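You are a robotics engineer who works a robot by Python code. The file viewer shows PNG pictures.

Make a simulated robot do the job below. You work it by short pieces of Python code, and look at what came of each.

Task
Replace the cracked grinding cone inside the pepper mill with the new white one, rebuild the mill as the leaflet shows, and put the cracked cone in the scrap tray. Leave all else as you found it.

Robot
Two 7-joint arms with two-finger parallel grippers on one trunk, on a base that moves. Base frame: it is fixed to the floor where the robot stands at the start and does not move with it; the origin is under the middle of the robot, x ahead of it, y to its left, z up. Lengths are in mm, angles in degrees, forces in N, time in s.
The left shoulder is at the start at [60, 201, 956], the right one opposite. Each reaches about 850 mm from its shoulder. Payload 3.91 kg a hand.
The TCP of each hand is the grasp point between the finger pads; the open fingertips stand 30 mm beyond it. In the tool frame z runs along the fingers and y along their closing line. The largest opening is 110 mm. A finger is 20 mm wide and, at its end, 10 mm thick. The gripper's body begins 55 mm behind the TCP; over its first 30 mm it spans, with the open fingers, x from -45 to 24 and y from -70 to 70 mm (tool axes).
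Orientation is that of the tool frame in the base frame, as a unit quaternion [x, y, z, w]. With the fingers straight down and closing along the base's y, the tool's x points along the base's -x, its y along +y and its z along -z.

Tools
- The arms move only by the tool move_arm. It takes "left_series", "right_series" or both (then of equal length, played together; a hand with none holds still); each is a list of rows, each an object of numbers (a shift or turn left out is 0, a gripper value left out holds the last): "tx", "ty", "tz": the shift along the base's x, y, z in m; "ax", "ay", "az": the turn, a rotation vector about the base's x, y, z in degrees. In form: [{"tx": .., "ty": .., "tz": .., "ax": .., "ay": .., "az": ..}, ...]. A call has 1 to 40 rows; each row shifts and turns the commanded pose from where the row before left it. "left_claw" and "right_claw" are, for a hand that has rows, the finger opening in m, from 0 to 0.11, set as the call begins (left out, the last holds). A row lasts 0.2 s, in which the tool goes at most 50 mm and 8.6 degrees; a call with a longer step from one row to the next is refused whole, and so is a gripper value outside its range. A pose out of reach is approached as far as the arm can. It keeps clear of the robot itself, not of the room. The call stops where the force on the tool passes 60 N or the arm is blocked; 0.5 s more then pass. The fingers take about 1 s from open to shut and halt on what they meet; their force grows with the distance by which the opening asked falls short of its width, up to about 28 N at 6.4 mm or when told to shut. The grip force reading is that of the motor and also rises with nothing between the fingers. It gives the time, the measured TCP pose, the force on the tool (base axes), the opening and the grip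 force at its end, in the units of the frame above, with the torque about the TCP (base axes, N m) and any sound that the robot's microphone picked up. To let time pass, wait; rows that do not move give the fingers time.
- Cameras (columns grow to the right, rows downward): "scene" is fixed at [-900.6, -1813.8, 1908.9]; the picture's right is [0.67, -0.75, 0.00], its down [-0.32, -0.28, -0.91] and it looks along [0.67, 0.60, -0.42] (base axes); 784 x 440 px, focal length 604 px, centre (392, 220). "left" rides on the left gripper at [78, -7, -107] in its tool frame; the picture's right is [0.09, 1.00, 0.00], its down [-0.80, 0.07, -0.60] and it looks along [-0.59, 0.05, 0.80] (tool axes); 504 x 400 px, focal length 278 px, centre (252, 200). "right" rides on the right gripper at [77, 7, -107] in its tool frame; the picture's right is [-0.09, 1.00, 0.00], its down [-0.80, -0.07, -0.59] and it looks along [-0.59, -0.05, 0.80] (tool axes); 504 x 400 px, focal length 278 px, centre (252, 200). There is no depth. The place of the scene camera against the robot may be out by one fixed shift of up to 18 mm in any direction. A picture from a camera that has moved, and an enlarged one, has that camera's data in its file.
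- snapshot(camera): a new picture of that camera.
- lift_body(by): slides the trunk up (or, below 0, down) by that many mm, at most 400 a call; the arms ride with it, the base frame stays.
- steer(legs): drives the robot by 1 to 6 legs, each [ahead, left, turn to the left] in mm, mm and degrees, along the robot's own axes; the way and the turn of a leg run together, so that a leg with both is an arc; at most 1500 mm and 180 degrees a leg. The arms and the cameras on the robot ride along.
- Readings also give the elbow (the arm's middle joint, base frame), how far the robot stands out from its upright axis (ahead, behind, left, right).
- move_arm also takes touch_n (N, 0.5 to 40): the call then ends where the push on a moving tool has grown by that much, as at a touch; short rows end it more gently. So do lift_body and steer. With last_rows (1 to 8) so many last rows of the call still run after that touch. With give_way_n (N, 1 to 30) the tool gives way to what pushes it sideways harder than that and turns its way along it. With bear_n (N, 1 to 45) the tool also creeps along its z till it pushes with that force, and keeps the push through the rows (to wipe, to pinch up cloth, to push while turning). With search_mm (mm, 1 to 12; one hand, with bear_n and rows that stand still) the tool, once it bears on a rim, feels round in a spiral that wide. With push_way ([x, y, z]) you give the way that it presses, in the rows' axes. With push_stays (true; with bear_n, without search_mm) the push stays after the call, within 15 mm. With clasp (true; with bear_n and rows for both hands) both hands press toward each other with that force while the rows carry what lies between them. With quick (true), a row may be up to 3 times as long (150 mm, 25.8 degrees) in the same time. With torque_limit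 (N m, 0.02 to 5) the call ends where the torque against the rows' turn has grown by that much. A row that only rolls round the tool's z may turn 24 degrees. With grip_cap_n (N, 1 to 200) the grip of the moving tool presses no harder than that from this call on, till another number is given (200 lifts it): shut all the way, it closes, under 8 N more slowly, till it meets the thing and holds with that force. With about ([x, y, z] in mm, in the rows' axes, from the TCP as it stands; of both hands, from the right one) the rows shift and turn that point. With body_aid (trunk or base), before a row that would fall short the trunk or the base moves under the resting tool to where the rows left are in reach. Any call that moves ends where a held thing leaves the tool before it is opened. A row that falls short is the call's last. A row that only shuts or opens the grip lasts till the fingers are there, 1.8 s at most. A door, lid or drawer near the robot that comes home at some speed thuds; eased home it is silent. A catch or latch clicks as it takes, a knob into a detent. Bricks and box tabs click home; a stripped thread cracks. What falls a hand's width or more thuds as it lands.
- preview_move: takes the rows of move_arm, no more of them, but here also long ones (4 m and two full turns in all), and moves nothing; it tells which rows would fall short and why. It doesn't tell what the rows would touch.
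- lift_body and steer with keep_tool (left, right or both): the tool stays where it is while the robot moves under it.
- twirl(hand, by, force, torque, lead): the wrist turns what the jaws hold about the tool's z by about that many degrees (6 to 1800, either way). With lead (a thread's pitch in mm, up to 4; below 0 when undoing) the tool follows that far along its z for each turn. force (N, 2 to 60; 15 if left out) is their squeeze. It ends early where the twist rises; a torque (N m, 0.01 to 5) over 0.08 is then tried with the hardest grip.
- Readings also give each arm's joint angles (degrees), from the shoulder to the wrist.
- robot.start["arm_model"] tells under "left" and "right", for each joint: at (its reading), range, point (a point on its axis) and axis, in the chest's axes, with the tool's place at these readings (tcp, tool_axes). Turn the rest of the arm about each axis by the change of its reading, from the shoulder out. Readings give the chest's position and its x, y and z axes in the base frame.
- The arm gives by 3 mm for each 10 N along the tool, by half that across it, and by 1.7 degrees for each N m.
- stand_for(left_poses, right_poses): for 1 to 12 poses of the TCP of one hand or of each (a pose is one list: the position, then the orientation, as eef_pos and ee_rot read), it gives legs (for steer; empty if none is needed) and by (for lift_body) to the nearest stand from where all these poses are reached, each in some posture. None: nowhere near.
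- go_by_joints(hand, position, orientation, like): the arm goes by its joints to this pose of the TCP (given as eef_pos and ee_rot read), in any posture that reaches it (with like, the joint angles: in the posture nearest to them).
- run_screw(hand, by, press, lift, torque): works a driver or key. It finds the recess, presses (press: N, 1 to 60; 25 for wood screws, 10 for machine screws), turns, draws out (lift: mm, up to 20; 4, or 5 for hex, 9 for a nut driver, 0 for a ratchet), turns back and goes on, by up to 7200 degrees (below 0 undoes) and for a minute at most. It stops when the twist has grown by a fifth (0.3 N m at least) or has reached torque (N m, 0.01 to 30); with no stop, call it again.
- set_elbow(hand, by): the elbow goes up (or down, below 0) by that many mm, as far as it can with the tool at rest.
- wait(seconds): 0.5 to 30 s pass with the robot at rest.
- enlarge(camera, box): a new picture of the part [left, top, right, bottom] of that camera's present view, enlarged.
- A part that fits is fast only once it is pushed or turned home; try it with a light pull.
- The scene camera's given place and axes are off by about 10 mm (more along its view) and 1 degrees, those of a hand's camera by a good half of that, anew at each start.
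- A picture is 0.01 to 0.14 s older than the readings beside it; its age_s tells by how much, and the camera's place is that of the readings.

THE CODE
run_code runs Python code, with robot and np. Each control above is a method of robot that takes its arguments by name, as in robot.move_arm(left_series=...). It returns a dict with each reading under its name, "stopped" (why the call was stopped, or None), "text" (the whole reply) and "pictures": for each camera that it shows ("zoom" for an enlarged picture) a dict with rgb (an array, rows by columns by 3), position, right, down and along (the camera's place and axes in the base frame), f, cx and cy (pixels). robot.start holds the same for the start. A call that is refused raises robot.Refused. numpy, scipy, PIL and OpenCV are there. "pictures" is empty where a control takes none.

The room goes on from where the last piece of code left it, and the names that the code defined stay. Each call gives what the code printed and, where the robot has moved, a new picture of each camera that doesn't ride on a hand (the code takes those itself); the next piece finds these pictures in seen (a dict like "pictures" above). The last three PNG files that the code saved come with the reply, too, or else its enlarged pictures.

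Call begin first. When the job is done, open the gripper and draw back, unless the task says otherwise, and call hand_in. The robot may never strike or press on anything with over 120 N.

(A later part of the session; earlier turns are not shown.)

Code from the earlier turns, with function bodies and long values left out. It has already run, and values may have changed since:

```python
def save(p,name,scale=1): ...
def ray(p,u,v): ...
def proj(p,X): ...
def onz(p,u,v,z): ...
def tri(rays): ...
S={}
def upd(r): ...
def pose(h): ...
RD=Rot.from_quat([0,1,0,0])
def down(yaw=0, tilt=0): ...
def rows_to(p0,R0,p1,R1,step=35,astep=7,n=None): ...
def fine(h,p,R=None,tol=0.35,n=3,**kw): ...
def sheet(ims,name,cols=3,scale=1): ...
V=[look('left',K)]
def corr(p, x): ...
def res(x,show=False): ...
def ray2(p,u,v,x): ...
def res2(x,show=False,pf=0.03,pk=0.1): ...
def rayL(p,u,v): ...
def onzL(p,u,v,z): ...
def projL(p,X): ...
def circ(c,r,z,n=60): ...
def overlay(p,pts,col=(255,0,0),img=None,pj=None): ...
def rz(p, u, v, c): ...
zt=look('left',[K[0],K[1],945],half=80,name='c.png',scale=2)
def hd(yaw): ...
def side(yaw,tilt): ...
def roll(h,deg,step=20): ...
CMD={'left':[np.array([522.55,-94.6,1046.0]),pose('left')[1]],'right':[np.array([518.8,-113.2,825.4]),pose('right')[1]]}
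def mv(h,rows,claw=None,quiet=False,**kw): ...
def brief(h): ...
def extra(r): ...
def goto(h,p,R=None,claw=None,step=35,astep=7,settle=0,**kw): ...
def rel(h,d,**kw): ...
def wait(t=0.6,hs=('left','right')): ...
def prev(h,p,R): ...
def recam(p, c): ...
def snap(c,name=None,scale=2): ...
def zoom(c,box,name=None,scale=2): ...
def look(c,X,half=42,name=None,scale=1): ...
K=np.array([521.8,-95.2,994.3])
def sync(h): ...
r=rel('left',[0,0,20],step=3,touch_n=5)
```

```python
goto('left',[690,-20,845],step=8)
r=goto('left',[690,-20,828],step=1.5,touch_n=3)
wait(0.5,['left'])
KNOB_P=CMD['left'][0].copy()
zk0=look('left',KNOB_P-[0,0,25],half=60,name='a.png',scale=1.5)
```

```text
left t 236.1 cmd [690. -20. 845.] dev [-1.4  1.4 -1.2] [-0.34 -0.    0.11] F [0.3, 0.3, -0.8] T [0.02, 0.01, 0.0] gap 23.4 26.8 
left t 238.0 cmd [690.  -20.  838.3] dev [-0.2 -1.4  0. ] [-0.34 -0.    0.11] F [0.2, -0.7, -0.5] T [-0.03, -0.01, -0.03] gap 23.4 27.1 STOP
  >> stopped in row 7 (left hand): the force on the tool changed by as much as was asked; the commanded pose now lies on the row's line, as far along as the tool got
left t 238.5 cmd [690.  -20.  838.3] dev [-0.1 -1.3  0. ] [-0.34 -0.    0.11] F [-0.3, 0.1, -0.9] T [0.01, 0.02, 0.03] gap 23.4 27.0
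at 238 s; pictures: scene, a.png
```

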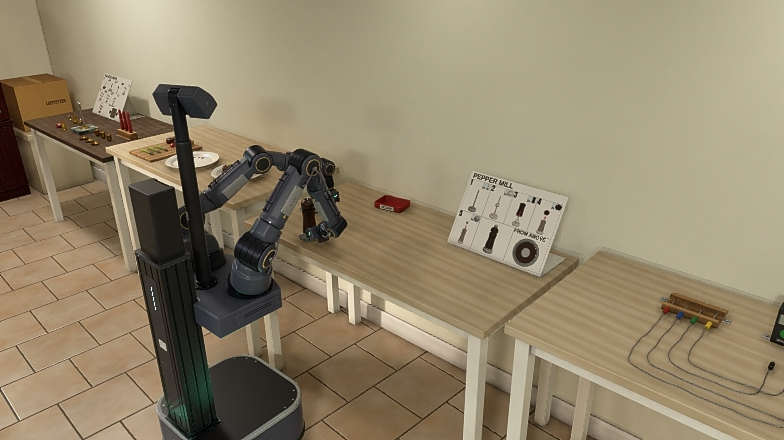

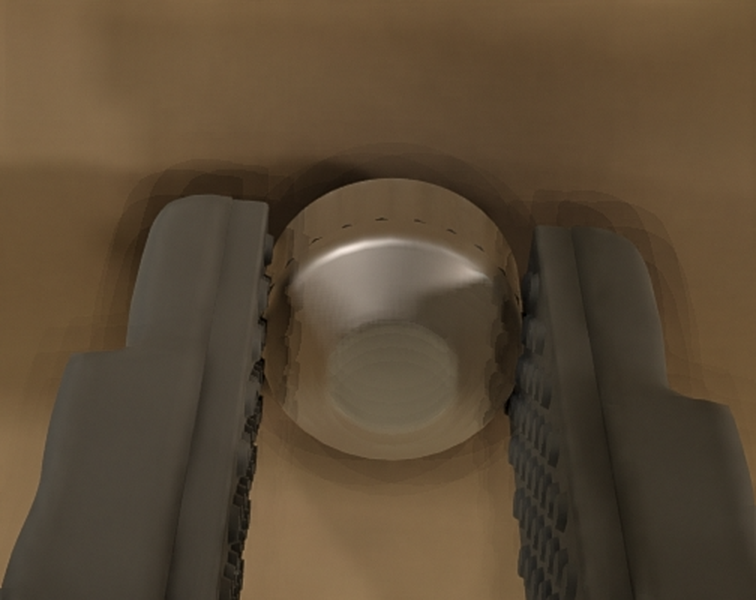

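```python
rel('left',[0,0,-0.5],settle=2)
KNOB_P=CMD['left'][0].copy()
mv('left',[{}]*5,claw=40)
zk1=look('left',KNOB_P-[0,0,25],half=60)
rel('left',[0,0,40],step=15)
zk2=look('left',KNOB_P-[0,0,25],half=60)
goto('left',[660,-20,1040])
VT=[]
goto('left',[560,-95,1040],down(0),claw=75)
T=np.array([522,-95,984.])
VT.append(look('left',T,half=30))
goto('left',[522,-95,1030],down(0))
VT.append(look('left',T,half=42))
goto('left',[522,-95,1030],down(-90))
VT.append(look('left',T,half=42))
goto('left',[522,-135,1040],down(-90))
VT.append(look('left',T,half=30))
sheet([zk1,zk2]+VT,'a.png')
```

```text
left t 239.2 cmd [690.  -20.  837.8] dev [-0.1 -1.3  0.5] [-0.34 -0.    0.11] F [0.1, -0.6, -0.1] T [-0.03, 0.01, 0.03] gap 23.4 27.1 
left t 240.8 cmd [690.  -20.  837.8] dev [ 0.2 -1.   0.7] [-0.34  0.11  0.11] F [1.1, -0.5, -0.7] T [0.01, -0.01, 0.0] gap 40.5 0.1 
left t 242.0 cmd [690.  -20.  877.8] dev [-0.5  0.   0.6] [-0.34 -0.    0.11] F [0.6, 0.0, 0.2] T [0.01, -0.01, -0.01] gap 40.5 0.1 
left t 243.5 cmd [ 660.  -20. 1040.] dev [1.7 0.3 1.6] [-0.34 -0.    0.11] F [0.5, 0.3, 0.0] T [0.01, 0.04, -0.01] gap 40.5 0.0 
left t 244.7 cmd [ 560.  -95. 1040.] dev [ 1.2  0.9 -0.1] [-0.23  0.    0.11] F [-0.6, -0.4, -0.7] T [0.01, 0.0, 0.01] gap 75.5 0.0 
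left t 245.6 cmd [ 522.  -95. 1030.] dev [ 1.7 -0.1 -1.2] [-0.23 -0.    0.11] F [-0.6, -0.2, 0.2] T [0.01, -0.02, 0.0] gap 75.5 0.0 
left t 248.6 cmd [ 522.  -95. 1030.] dev [ 0.2 -0.1  0.7] [-0.16 -0.    0.16] F [-0.3, -0.4, -0.6] T [-0.01, -0.02, 0.02] gap 75.5 0.1 
left t 249.5 cmd [ 522. -135. 1040.] dev [-0.6 -2.9  1.1] [-0.    0.16  0.16] F [0.6, 0.4, 0.3] T [0.0, -0.03, 0.03] gap 75.5 0.1
at 249 s; pictures: scene, a.png
```

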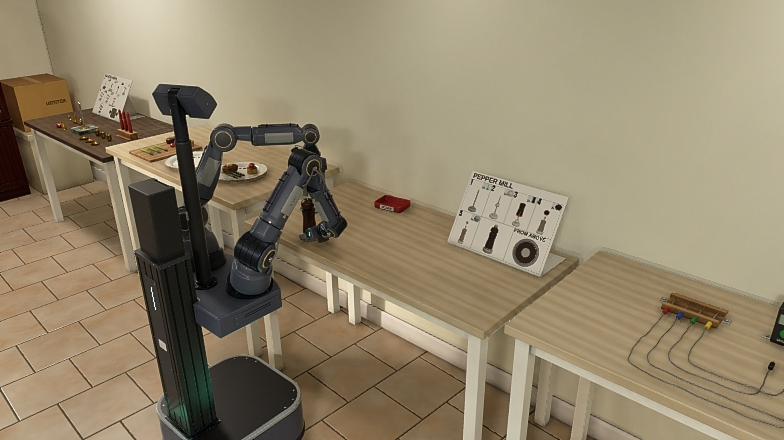

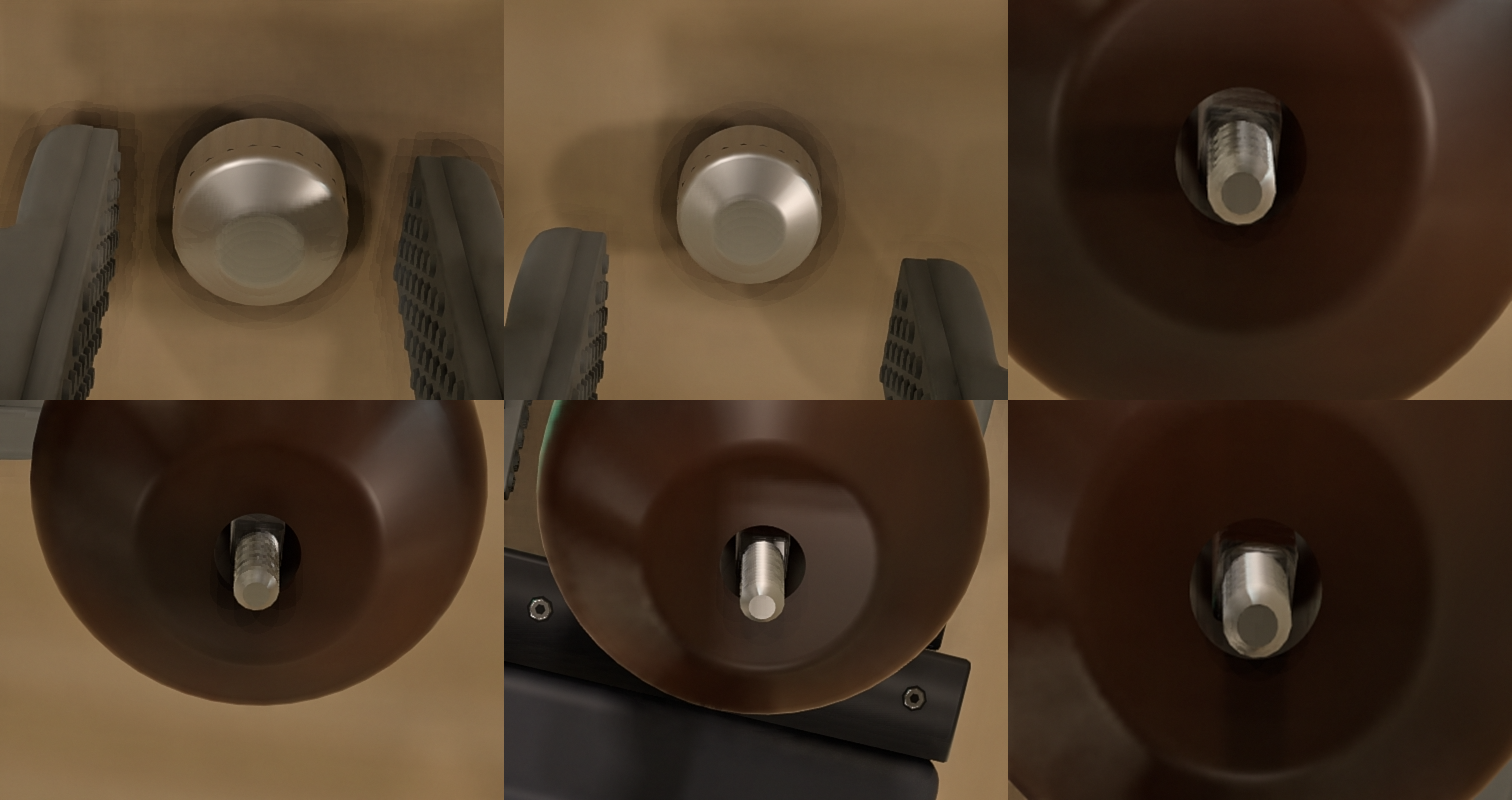

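```python
def triL(obs): 
    X,e=tri([rayL(p,*q) for p,q in obs]); print(X.round(2),np.round(e,2)); return X
T=triL(zip(VT,[(233,192),(256,196),(258,207),(248,226)]))
Hh=triL(zip(VT,[(233,155),(257,156),(259,166),(248,188)]))
for p,q in zip(VT,[(233,192),(256,196),(258,207),(248,226)]): print(onzL(p,*q,T[2]).round(2))
print(np.linalg.norm(onzL(VT[3],182,188,Hh[2])-onzL(VT[3],314,188,Hh[2])))
for q in [(1024-1008,10),(1430-1008,20)]: print(rz(V[5],*q,K))
# profile from the earlier side view
for q in [(697/2,420/2),(692/2,385/2),(707/2,355/2),(716/2,300/2),(722/2,190/2),(785/2,5/2),(383/2,280/2),(400/2,220/2),(460/2,95/2)]: print(q,rz(zt,*q,[521.5,-95.3]))
```

```text
[521.89 -95.9  983.61] [0.61 1.46 0.88 0.96]
[521.94 -95.75 973.14] [0.77 1.35 0.97 0.68]
[521.59 -96.43 983.61]
[521.47 -94.49 983.61]
[522.78 -95.88 983.61]
[521.67 -96.85 983.61]
9.87713921627612
(np.float64(27.8), np.float64(959.9))
(np.float64(27.9), np.float64(956.9))
(348.5, 210.0) (np.float64(27.0), np.float64(942.5))
(346.0, 192.5) (np.float64(25.0), np.float64(935.4))
(353.5, 177.5) (np.float64(26.5), np.float64(928.5))
(358.0, 150.0) (np.float64(26.1), np.float64(916.1))
(361.0, 95.0) (np.float64(23.0), np.float64(890.4))
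(392.5, 2.5) (np.float64(27.5), np.float64(839.0))
(191.5, 140.0) (np.float64(27.7), np.float64(932.5))
(200.0, 110.0) (np.float64(28.1), np.float64(919.7))
(230.0, 47.5) (np.float64(25.3), np.float64(888.7))
at 249 s; pictures: none, as the robot has not moved
```

```python
AX=np.array([521.9,-95.7,0])
goto('left',AX+[0,0,1020],down(-90),claw=72)
goto('left',AX+[0,0,971],step=6,touch_n=4)
wait(0.5,['left'])
h0=look('left',AX+[0,0,960],half=100)
mv('left',[{}]*6,claw=0,grip_cap_n=6)
mv('left',[{}]*3,claw=0,grip_cap_n=20)
wait(0.5)
h1=look('left',AX+[0,0,960],half=100)
sheet([h0,h1],'a.png',2,1.5)
```

```text
left t 250.5 cmd [ 521.9  -95.7 1020. ] dev [-1.2 -0.8  0.3] [-0.08  0.24  0.16] F [-0.3, -0.5, -0.1] T [0.01, -0.01, -0.02] gap 72.5 0.0 
left t 252.9 cmd [521.9 -95.7 971. ] dev [0.1 0.5 0. ] [0.08 0.24 0.16] F [-0.5, 0.2, 0.3] T [-0.01, -0.01, -0.01] gap 72.5 0.0 
left t 253.4 cmd [521.9 -95.7 971. ] dev [0.1 0.4 0.4] [0.08 0.24 0.16] F [-0.2, 0.1, 0.1] T [-0.02, 0.0, 0.01] gap 72.5 0.0 
left t 256.2 cmd [521.9 -95.7 971. ] dev [0.6 0.5 0.9] [-0.08  0.24  0.16] F [0.3, 0.0, -0.2] T [0.0, -0.02, 0.01] gap 54.9 3.4 
left t 257.1 cmd [521.9 -95.7 971. ] dev [0.3 0.1 0.8] [0.24 0.08 0.32] F [0.6, 0.2, 2.3] T [-0.04, 0.04, -0.04] gap 54.4 15.6 
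left t 257.6 cmd [521.9 -95.7 971. ] dev [0.3 0.1 0.8] [0.24 0.08 0.32] F [0.3, 1.2, 3.3] T [-0.01, -0.02, -0.01] gap 54.5 15.0 
right t 257.6 cmd [ 518.8 -113.2  825.4] dev [0.1 2.  1.1] [-0.42  0.16  0.26] F [-1.3, -1.2, -0.1] T [0.01, -0.14, -0.1] gap 71.1 27.5
at 258 s; pictures: scene, a.png
```

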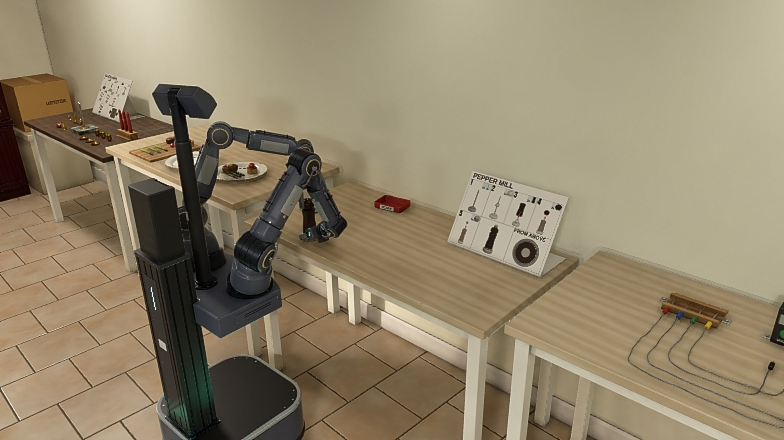

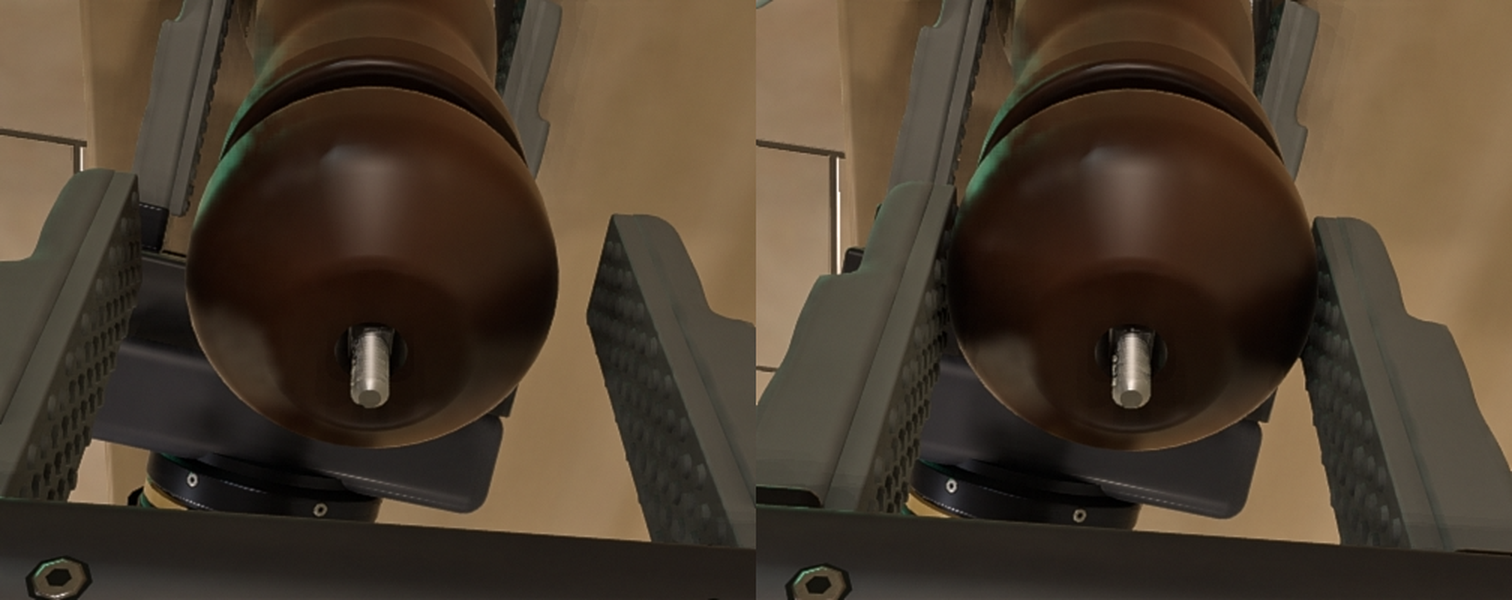

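```python
HEAD_G=CMD['left'][0].copy()
r=rel('left',[0,0,8],step=2,touch_n=10)
h2=look('left',CMD['left'][0]-[0,0,11],half=100)
if not r['stopped']:
    r=rel('left',[0,0,62],step=5,touch_n=6)
wait(0.5)
h3=look('left',CMD['left'][0]-[0,0,30],half=100)
sheet([h2,h3],'a.png',2,1.5)
z2=look('scene',K+[0,0,-15],half=35,name='b.png',scale=1.3)
```

```text
left t 258.8 cmd [521.9 -95.7 979. ] dev [0.3 1.9 2.1] [0.24 0.08 0.32] F [0.5, 0.1, -0.7] T [-0.01, 0.0, 0.0] gap 54.5 15.5 
left t 262.0 cmd [ 521.9  -95.7 1041. ] dev [ 0.1 -1.1  0.6] [0.24 0.08 0.32] F [0.4, 0.1, 0.2] T [0.02, -0.02, 0.01] gap 54.5 15.2 
left t 262.5 cmd [ 521.9  -95.7 1041. ] dev [ 0.1 -1.1  0.6] [0.24 0.08 0.32] F [-0.1, -0.2, -0.1] T [-0.01, 0.02, 0.0] gap 54.5 15.1 
right t 262.5 cmd [ 518.8 -113.2  825.4] dev [0.1 2.  1.1] [-0.46  0.12  0.33] F [-0.8, -2.9, -0.1] T [-0.2, 0.05, 0.02] gap 71.1 27.7
at 262 s; pictures: scene, a.png, b.png
```

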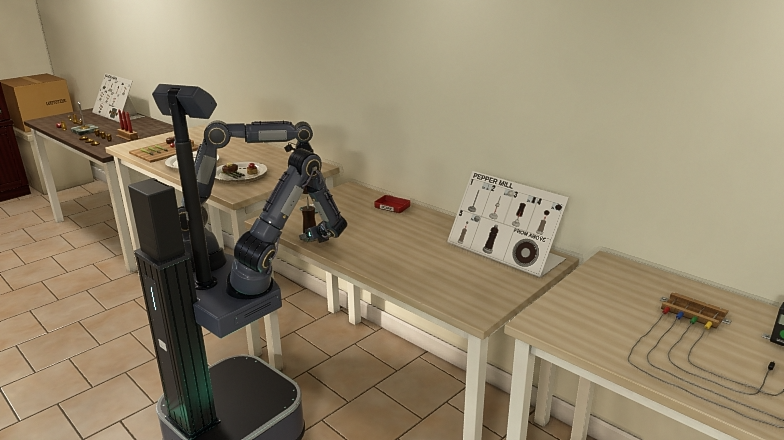

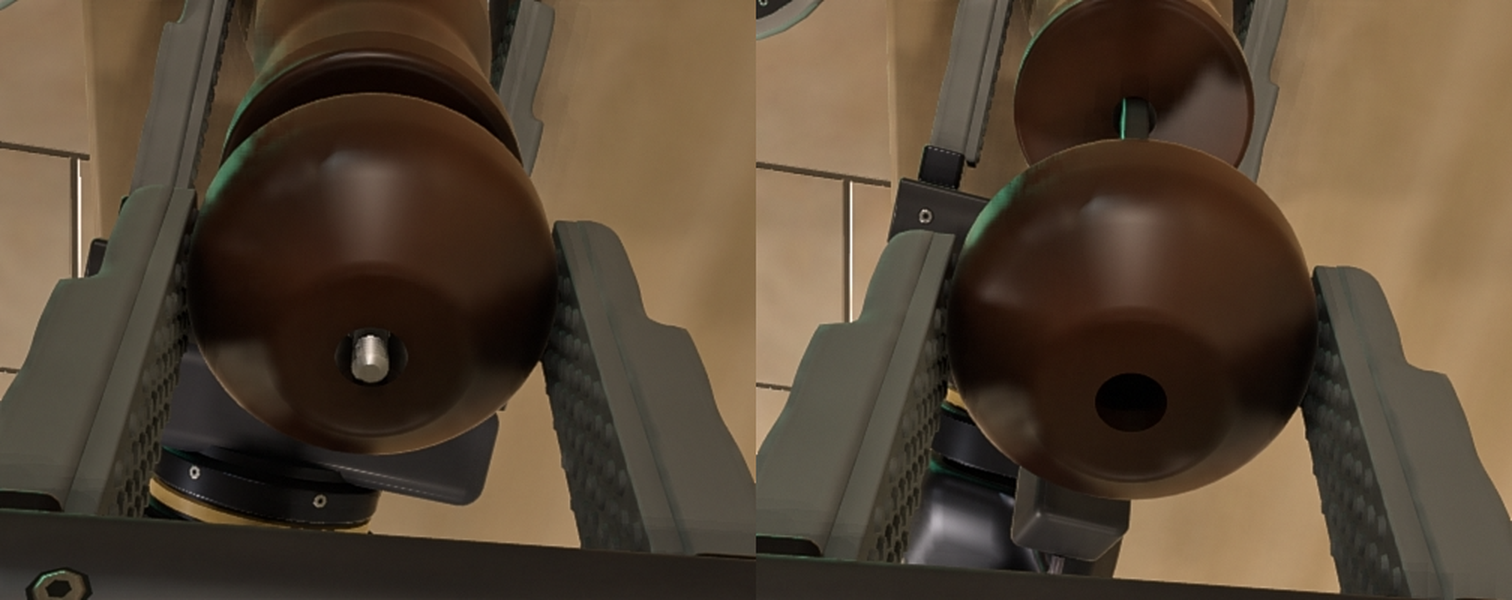

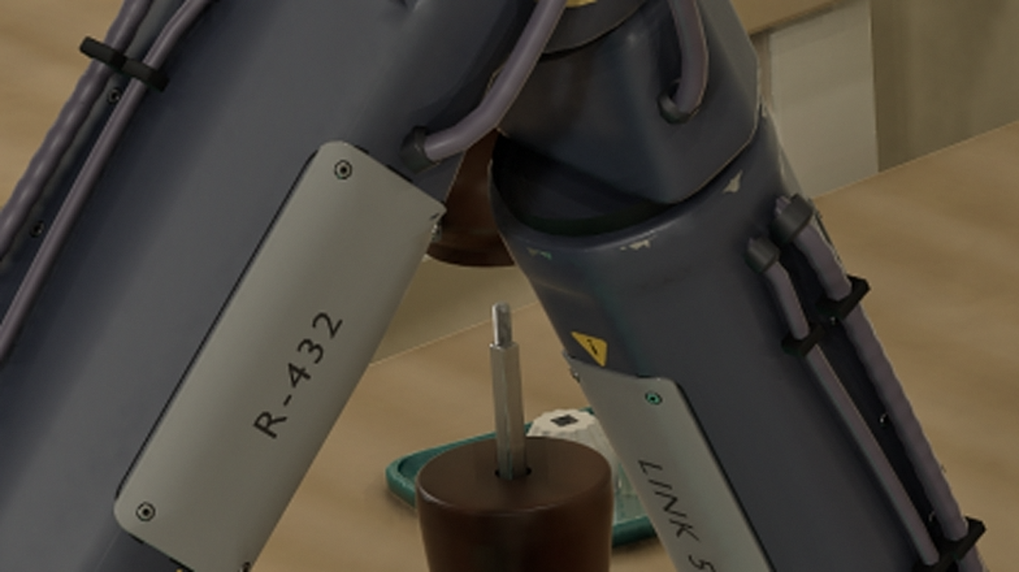

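```python
goto('left',[635,-65,1041],step=25)
goto('left',[635,-65,852],step=25)
r=goto('left',[635,-65,832],step=1.5,touch_n=3)
rel('left',[0,0,-0.5],settle=2)
HEAD_P=CMD['left'][0].copy(); print(HEAD_P,S['left_joint angles'])
hp0=look('left',HEAD_P-[0,0,11],half=100)
save(hp0,'a.png',1.5)
```

```text
left t 264.0 cmd [ 635.  -65. 1041.] dev [ 0.2 -1.8  4.2] [0.24 0.08 0.16] F [0.5, -0.2, 0.0] T [0.02, -0.01, -0.02] gap 54.5 15.3 
left t 266.0 cmd [635. -65. 852.] dev [-0.1 -0.2  2.1] [-0.   -0.    0.16] F [0.2, 1.0, -1.0] T [0.01, 0.04, -0.03] gap 54.5 15.7 
left t 268.6 cmd [635.  -65.  840.7] dev [ 2.  -0.3  0. ] [-0.    0.16  0.32] F [0.2, -0.4, -0.8] T [0.0, 0.01, 0.01] gap 54.5 14.9 STOP
  >> stopped in row 10 (left hand): the force on the tool changed by as much as was asked; the commanded pose now lies on the row's line, as far along as the tool got
left t 269.3 cmd [635.  -65.  840.2] dev [ 1.5 -0.6  0.6] [-0.   -0.    0.16] F [0.0, -0.4, -0.9] T [-0.01, 0.01, -0.01] gap 54.5 15.1 
[635.  -65.  840.2] [-30.6, 57.5, -14.3, 65.3, -7.2, 65.7, -64.4]
at 269 s; pictures: scene, a.png
```

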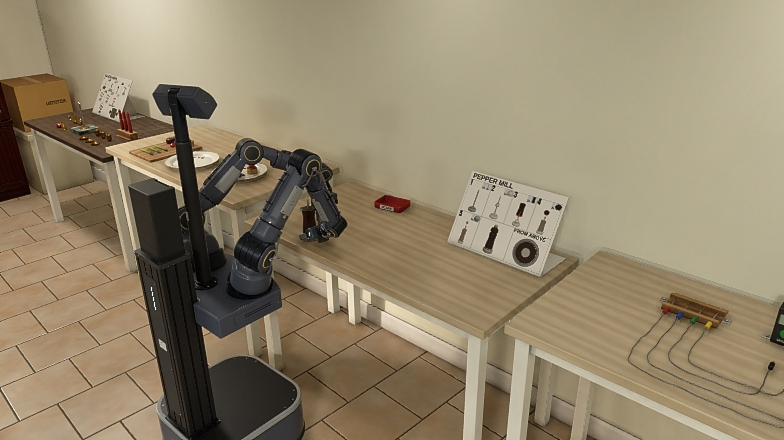

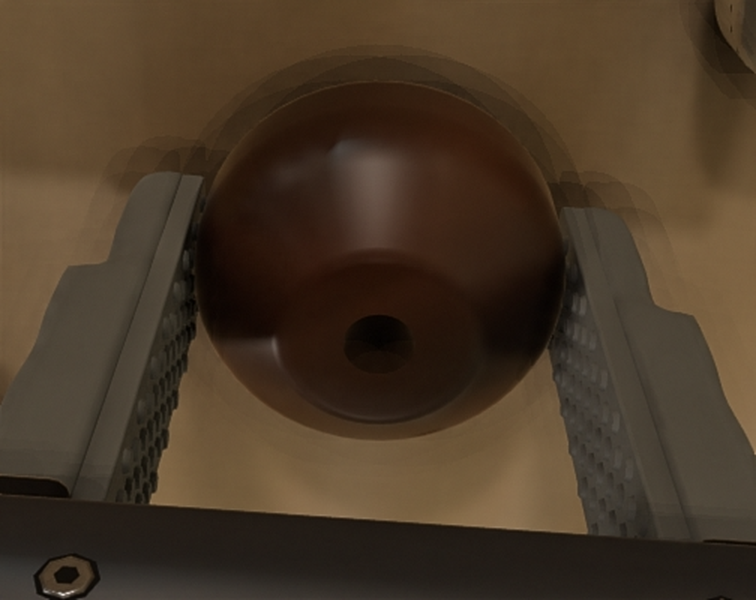

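```python
mv('left',[{}]*5,claw=72)
hp1=look('left',HEAD_P-[0,0,11],half=100)
rel('left',[0,0,50],step=15)
goto('left',[635,-65,1035])
goto('left',AX+[0,0,1035],settle=2)
goto('left',AX+[0,0,975],step=15)
goto('left',AX+[0,0,937],step=6,touch_n=4)
wait(0.5,['left'])
b0=look('left',AX+[0,0,940],half=110)
sheet([hp1,b0],'a.png',2,1.5)
```

```text
left t 270.9 cmd [635.  -65.  840.2] dev [ 1.8 -0.4  0.8] [-0.    0.16  0.16] F [0.0, 0.1, 0.4] T [-0.01, 0.01, 0.01] gap 72.1 0.0 
left t 272.3 cmd [635.  -65.  890.2] dev [0.3 0.6 1.3] [-0.    0.16  0.16] F [0.1, 0.4, -0.1] T [0.01, 0.0, -0.02] gap 72.1 0.0 
left t 273.9 cmd [ 635.  -65. 1035.] dev [-1.3 -1.   3.6] [-0.    0.16  0.16] F [-0.7, 0.1, -0.2] T [0.0, 0.01, 0.01] gap 72.1 0.0 
left t 275.2 cmd [ 521.9  -95.7 1035. ] dev [ 0.8 -1.5  0.1] [-0.   -0.    0.32] F [-0.6, -0.6, 0.0] T [-0.01, 0.03, -0.02] gap 72.1 0.0 
left t 276.6 cmd [521.9 -95.7 975. ] dev [ 1.5 -2.1  0.3] [0.08 0.08 0.32] F [-0.4, 0.0, -0.3] T [0.02, 0.0, 0.03] gap 72.1 0.0 
left t 278.6 cmd [521.9 -95.7 937. ] dev [ 0.5 -2.   1.3] [-0.    0.16  0.16] F [0.5, -0.1, -0.6] T [0.01, 0.0, -0.03] gap 72.1 0.0 
left t 279.2 cmd [521.9 -95.7 937. ] dev [ 0.6 -1.8  1.5] [-0.    0.16  0.16] F [-0.7, 0.2, 0.4] T [0.0, 0.0, 0.01] gap 72.1 0.0
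at 279 s; pictures: scene, a.png
```

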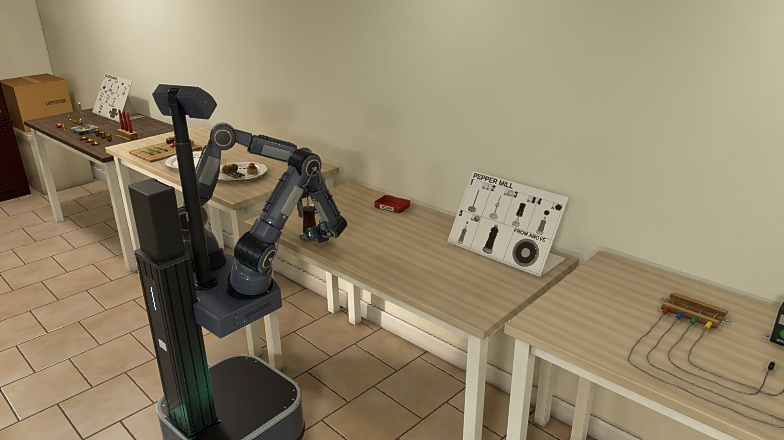

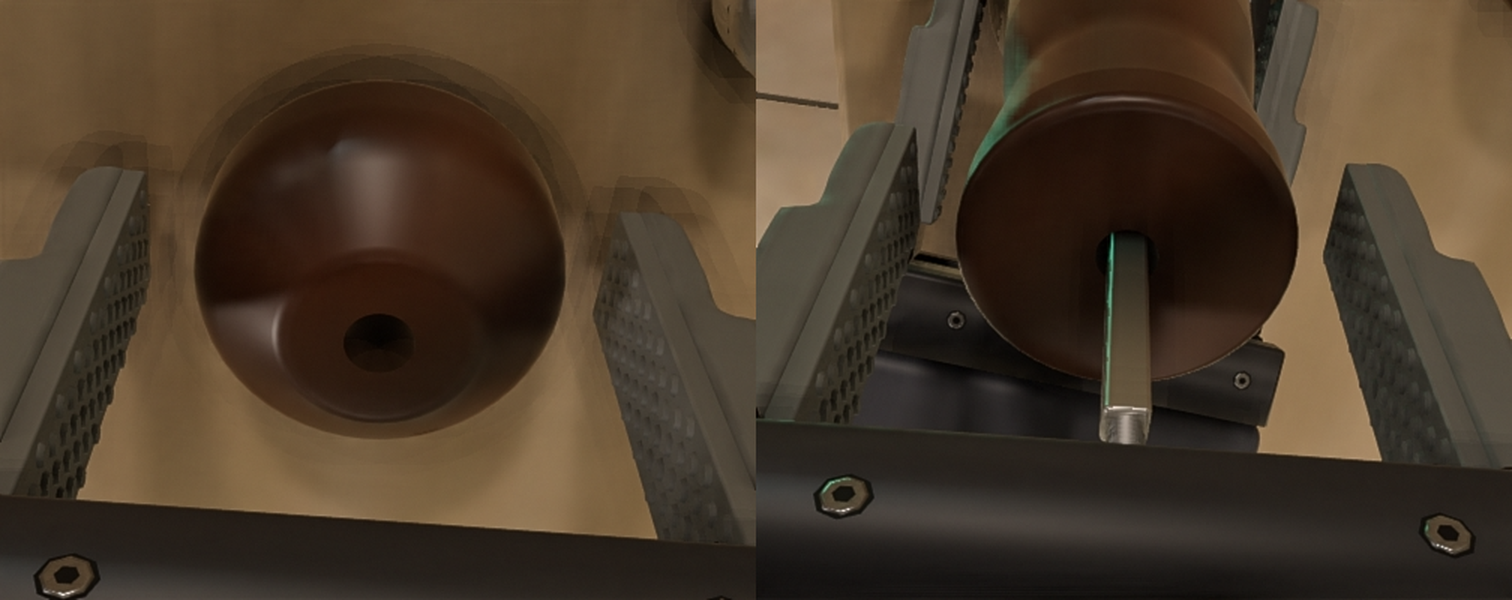

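```python
mv('left',[{}]*6,claw=0,grip_cap_n=6)
mv('left',[{}]*3,claw=0,grip_cap_n=25)
wait(0.5)
BODY_G=CMD['left'][0].copy()
b1=look('left',AX+[0,0,940],half=110)
r=rel('left',[0,0,8],step=2,touch_n=12)
if not r['stopped']:
    r=rel('left',[0,0,42],step=5,touch_n=6)
wait(0.5)
b2=look('left',CMD['left'][0]+[0,0,3],half=110)
sheet([b1,b2],'a.png',2,1.5)
pr=snap('right','b.png')
```

```text
left t 281.9 cmd [521.9 -95.7 937. ] dev [ 1.  -1.7  1.6] [0.08 0.24 0.16] F [-0.3, -1.0, 0.4] T [-0.02, 0.0, 0.01] gap 54.1 7.7 
left t 282.6 cmd [521.9 -95.7 937. ] dev [ 0.6 -2.1  1.6] [0.08 0.24 0.16] F [0.1, -0.4, 0.3] T [-0.03, -0.05, 0.05] gap 53.9 23.9 
left t 283.1 cmd [521.9 -95.7 937. ] dev [ 0.6 -2.2  1.6] [0.08 0.24 0.16] F [-0.8, 0.4, 1.0] T [-0.02, -0.03, 0.0] gap 53.9 23.6 
right t 283.1 cmd [ 518.8 -113.2  825.4] dev [0.1 2.1 1.2] [-0.5   0.22  0.49] F [0.3, -0.2, 1.1] T [0.1, 0.03, 0.0] gap 71.1 27.2 
left t 284.6 cmd [521.9 -95.7 945. ] dev [ 0.5 -0.4  1.5] [0.08 0.24 0.16] F [0.2, 0.0, -1.7] T [0.02, 0.0, -0.03] gap 53.9 23.3 
left t 287.4 cmd [521.9 -95.7 987. ] dev [ 0.5 -1.8  0.3] [0.08 0.24 0.16] F [-0.3, -0.3, -2.0] T [-0.04, -0.01, 0.01] gap 53.9 24.1 
left t 287.9 cmd [521.9 -95.7 987. ] dev [ 0.7 -1.8  0.5] [0.08 0.24 0.16] F [-0.7, -0.7, -2.0] T [0.02, -0.01, -0.01] gap 53.9 24.0 
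right t 287.9 cmd [ 518.8 -113.2  825.4] dev [0.2 2.1 1.1] [-0.46  0.12  0.33] F [0.0, 0.0, -0.4] T [0.07, -0.09, 0.0] gap 71.1 26.9
at 288 s; pictures: scene, a.png, b.png
```

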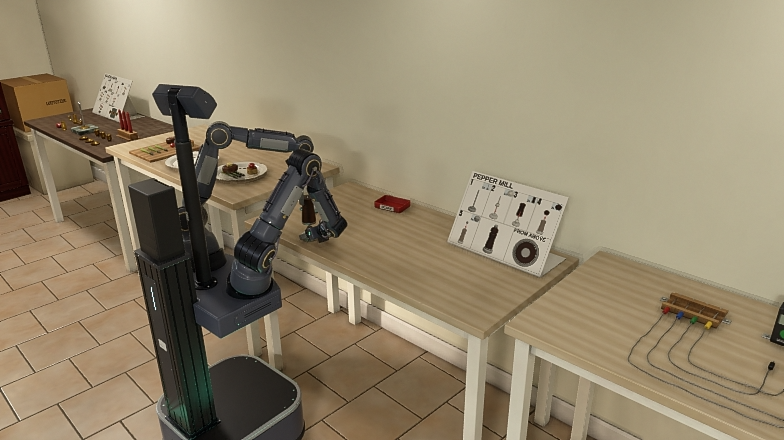

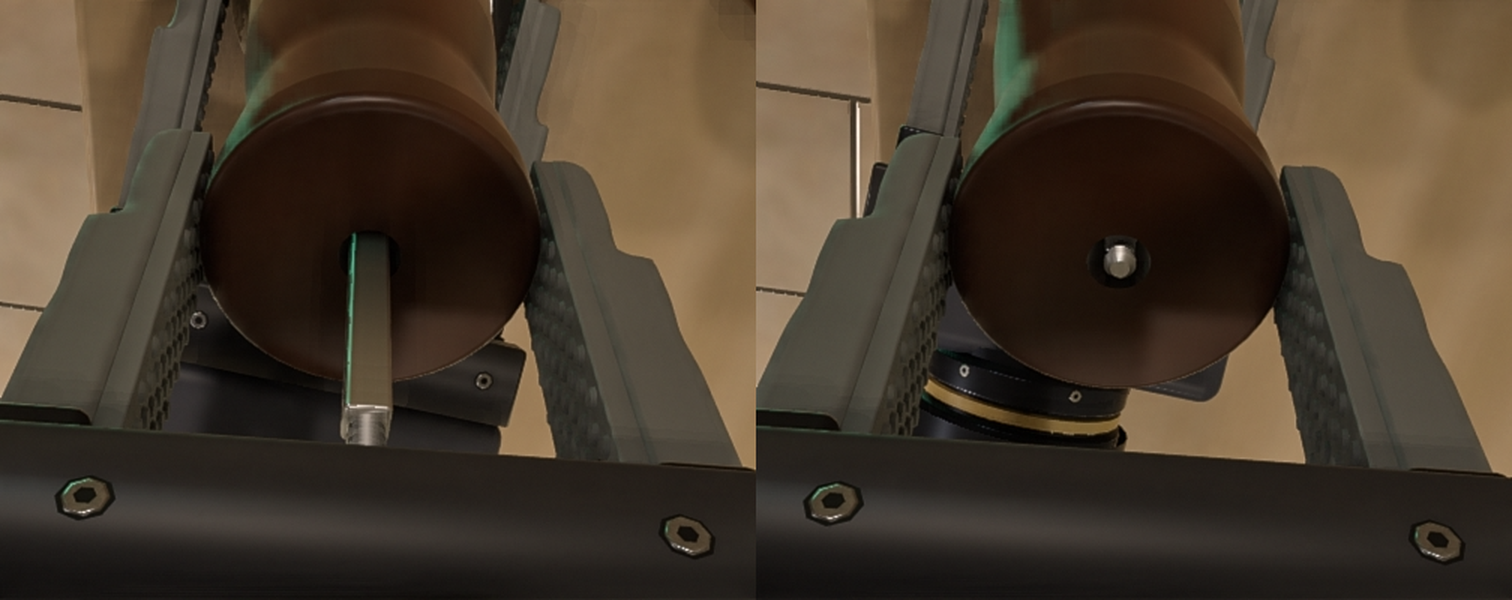

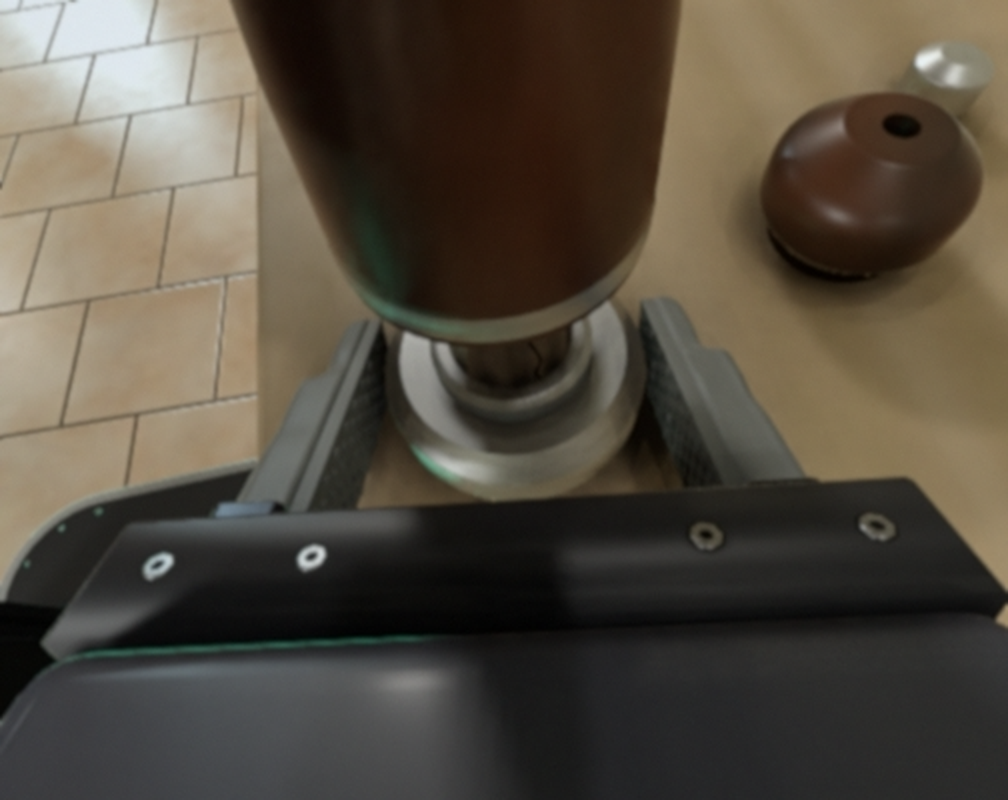

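```python
r=goto('left',AX+[0,0,1122],step=5,touch_n=6)
wait(0.5)
print(S['left_joint angles'],S['trunk travel left (down, up)'])
pr=snap('right','b.png')
z2=look('scene',AX+[0,0,910],half=55,name='a.png',scale=1.3)
p0,R0=CMD['left']
print(robot.preview_move(left_series=rows_to(p0,R0,[600,-130,1122],R0,n=3)+rows_to(np.array([600,-130,1122]),R0,[645,-175,1000],R0,n=3)+rows_to(np.array([645,-175,1000]),R0,[645,-175,915],R0,n=3))['text'])
```

```text
left t 294.0 cmd [ 521.9  -95.7 1122. ] dev [-0.5 -1.  -0.1] [0.08 0.24 0.16] F [-0.2, -0.3, -1.1] T [0.02, -0.03, -0.01] gap 53.9 24.4 
left t 294.5 cmd [ 521.9  -95.7 1122. ] dev [-0.3 -0.7  0.2] [0.08 0.24 0.16] F [-0.3, -0.1, -0.7] T [-0.01, 0.03, 0.01] gap 53.9 23.7 
right t 294.5 cmd [ 518.8 -113.2  825.4] dev [0.2 2.2 1.2] [-0.43  0.02  0.17] F [-0.3, 0.0, 0.7] T [0.05, 0.02, 0.03] gap 71.1 27.3 
[-46.9, 38.0, -12.5, 51.5, -8.5, 103.2, -54.6] [-399.0, 191.0]
left hand would fall short: row 3 (row 3: joint 6 at its end (1 is at the shoulder); short by 16.0 mm and 0.0 degrees; another posture of the arm reaches the last pose; with body_aid the robot looks for a place from which the rows are in reach)
at 294 s; pictures: scene, b.png, a.png
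```

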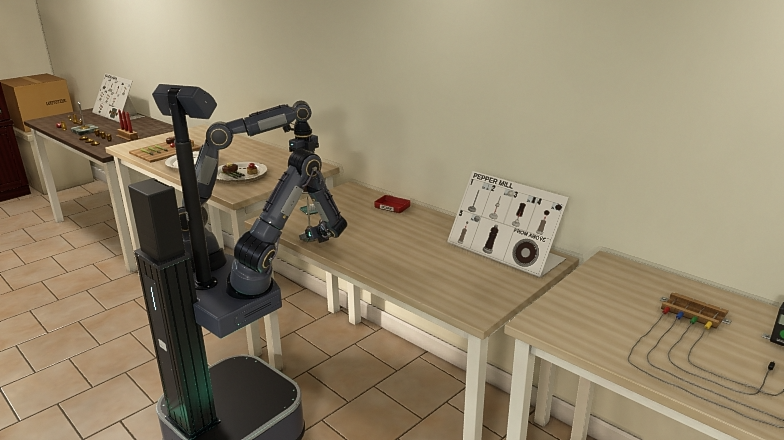

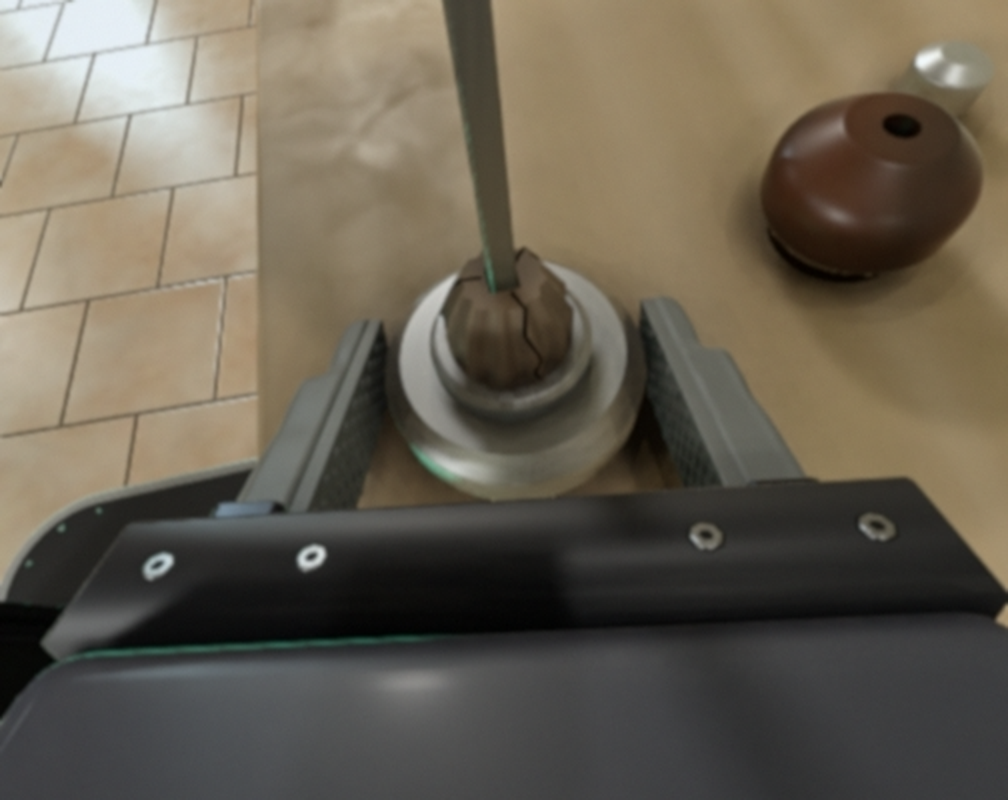

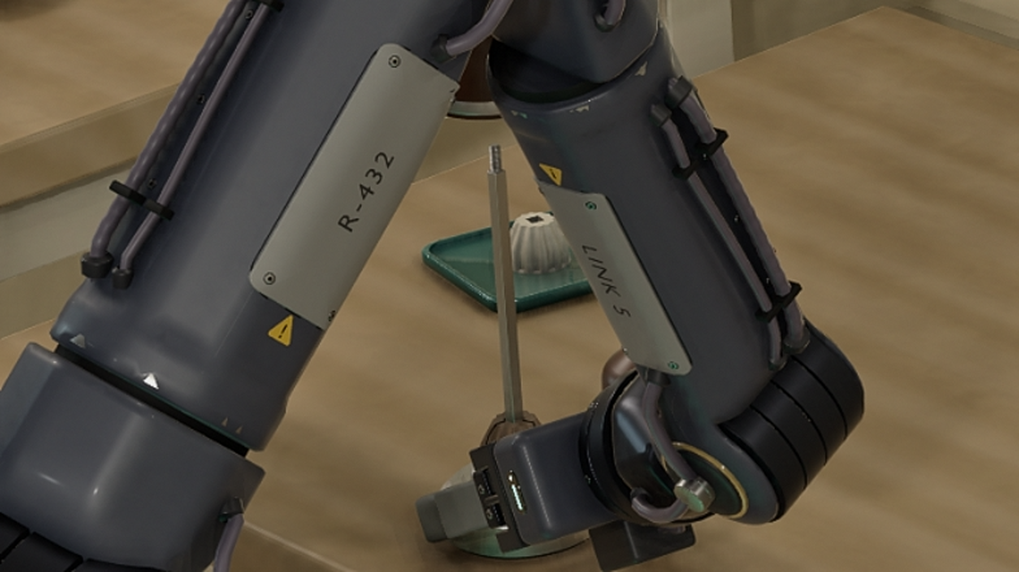

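```python
R0=CMD['left'][1]
WP=[np.array(w,float) for w in ([578,-75,1118],[615,-95,1050],[645,-175,985],[645,-175,930])]
rows=[];p=CMD['left'][0]
for w in WP: rows+=rows_to(p,R0,w,R0,step=22); p=w
t=robot.preview_move(left_series=rows)['text']; print(t)
if 'every row' in t:
    for w in WP:
        r=goto('left',w,step=22)
        if r['stopped']: break
    print(S['left_joint angles'],S['left_elbow'])
    snap('left','a.png'); snap('right','b.png')
```

```text
every row is in reach
left t 295.5 cmd [ 578.  -75. 1118.] dev [ 2.2  0.9 -0.1] [0.08 0.24 0.16] F [-0.5, -0.1, -2.6] T [-0.02, -0.03, 0.02] gap 53.9 23.9 
left t 296.6 cmd [ 615.  -95. 1050.] dev [ 0.7  0.  -0.8] [0.08 0.24 0.16] F [0.5, -0.2, -1.6] T [0.02, 0.0, 0.01] gap 53.9 23.8 
left t 298.2 cmd [ 645. -175.  985.] dev [2.  0.4 1.7] [0.08 0.24 0.16] F [-0.3, 0.1, -1.0] T [-0.01, -0.02, -0.03] gap 53.9 23.9 
left t 299.2 cmd [ 645. -175.  930.] dev [ 1.4 -0.9 -0.1] [0.08 0.24 0.16] F [-0.5, 0.3, -1.8] T [0.03, 0.0, 0.02] gap 53.9 23.9 
[-36.8, 68.5, -10.1, 32.7, -7.4, 90.0, -56.8] [380.2, -4.4, 1134.6]
at 299 s; pictures: scene, a.png, b.png
```

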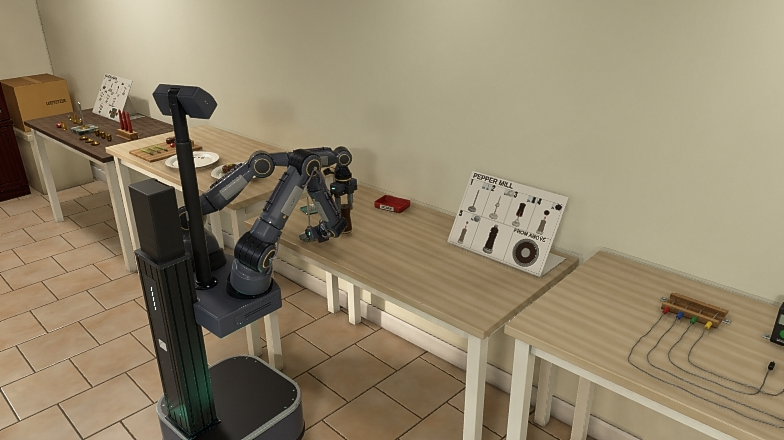

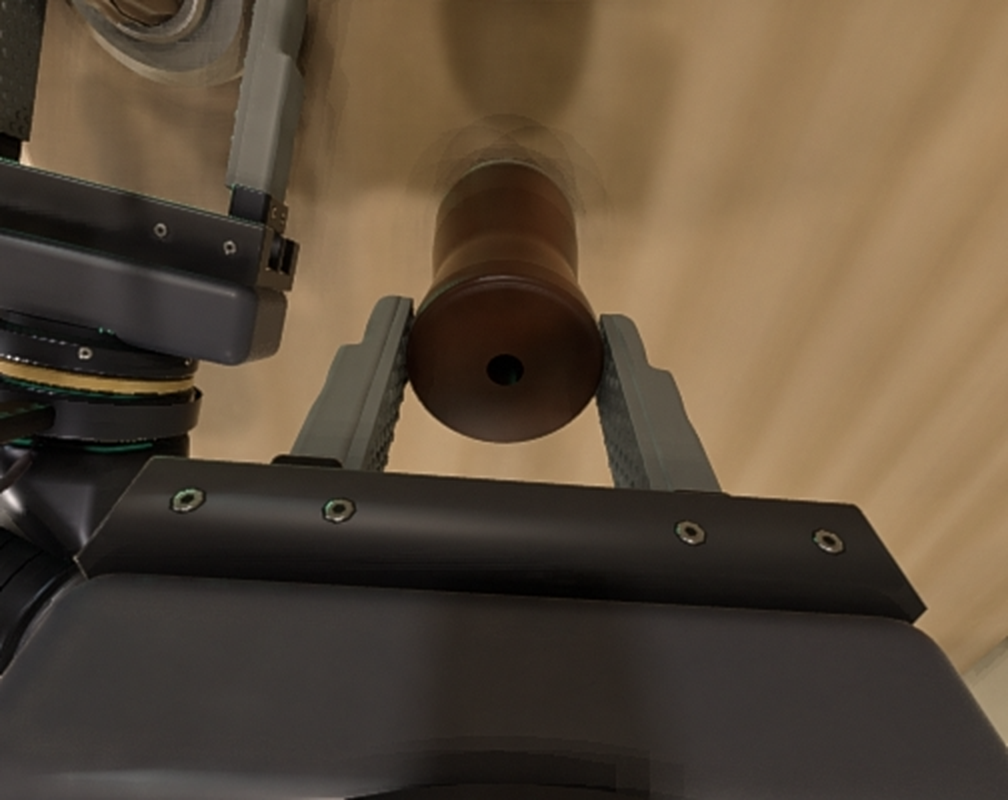

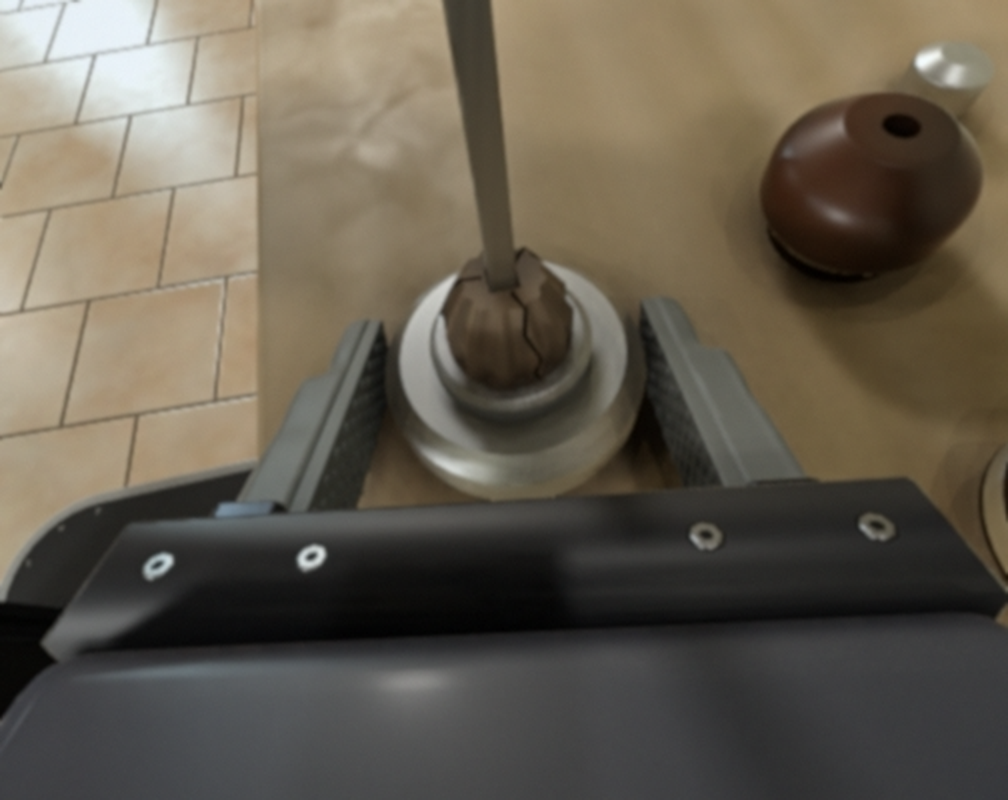

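```python
r=goto('left',[645,-175,908],step=1.5,touch_n=4)
rel('left',[0,0,-0.5],settle=2)
BODY_P=CMD['left'][0].copy(); print(BODY_P)
bp0=look('left',BODY_P+[0,0,3],half=110)
if r['stopped']:
    mv('left',[{}]*5,claw=70)
    bp1=look('left',BODY_P+[0,0,3],half=110)
    rel('left',[0,0,50],step=12)
    goto('left',[630,-120,1000],step=25)
    goto('left',[600,-40,1045],step=25)
    sheet([bp0,bp1],'a.png',2,1.5)
    snap('left','b.png')
```

```text
left t 302.1 cmd [ 645. -175.  917.] dev [ 0.3 -1.5  0. ] [0.08 0.24 0.16] F [-0.8, 0.3, -0.2] T [-0.03, 0.02, -0.01] gap 53.9 24.0 STOP
  >> stopped in row 12 (left hand): the force on the tool changed by as much as was asked; the commanded pose now lies on the row's line, as far along as the tool got
left t 302.7 cmd [ 645.  -175.   916.5] dev [ 0.3 -1.5  0.5] [0.08 0.24 0.16] F [-0.3, -0.6, -1.1] T [0.02, 0.0, 0.0] gap 53.9 23.5 
[ 645.  -175.   916.5]
left t 304.3 cmd [ 645.  -175.   916.5] dev [ 0.8 -0.9 -0.2] [0.16 0.49 0.16] F [0.1, -0.3, -0.2] T [0.01, 0.01, -0.01] gap 69.6 0.1 
left t 305.7 cmd [ 645.  -175.   966.5] dev [ 1.  -1.7 -0.2] [0.08 0.24 0.16] F [0.4, -0.2, -0.5] T [-0.01, 0.01, 0.02] gap 69.6 0.1 
left t 306.6 cmd [ 630. -120. 1000.] dev [ 1.2  0.8 -1.9] [0.08 0.24 0.16] F [0.5, 0.5, -0.2] T [0.03, -0.01, 0.03] gap 69.6 0.1 
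left t 307.9 cmd [ 600.  -40. 1045.] dev [-1.2 -1.4 -0.1] [0.08 0.24 0.16] F [0.4, -1.0, -0.8] T [0.0, 0.01, 0.0] gap 69.6 0.0
at 308 s; pictures: scene, a.png, b.png
```

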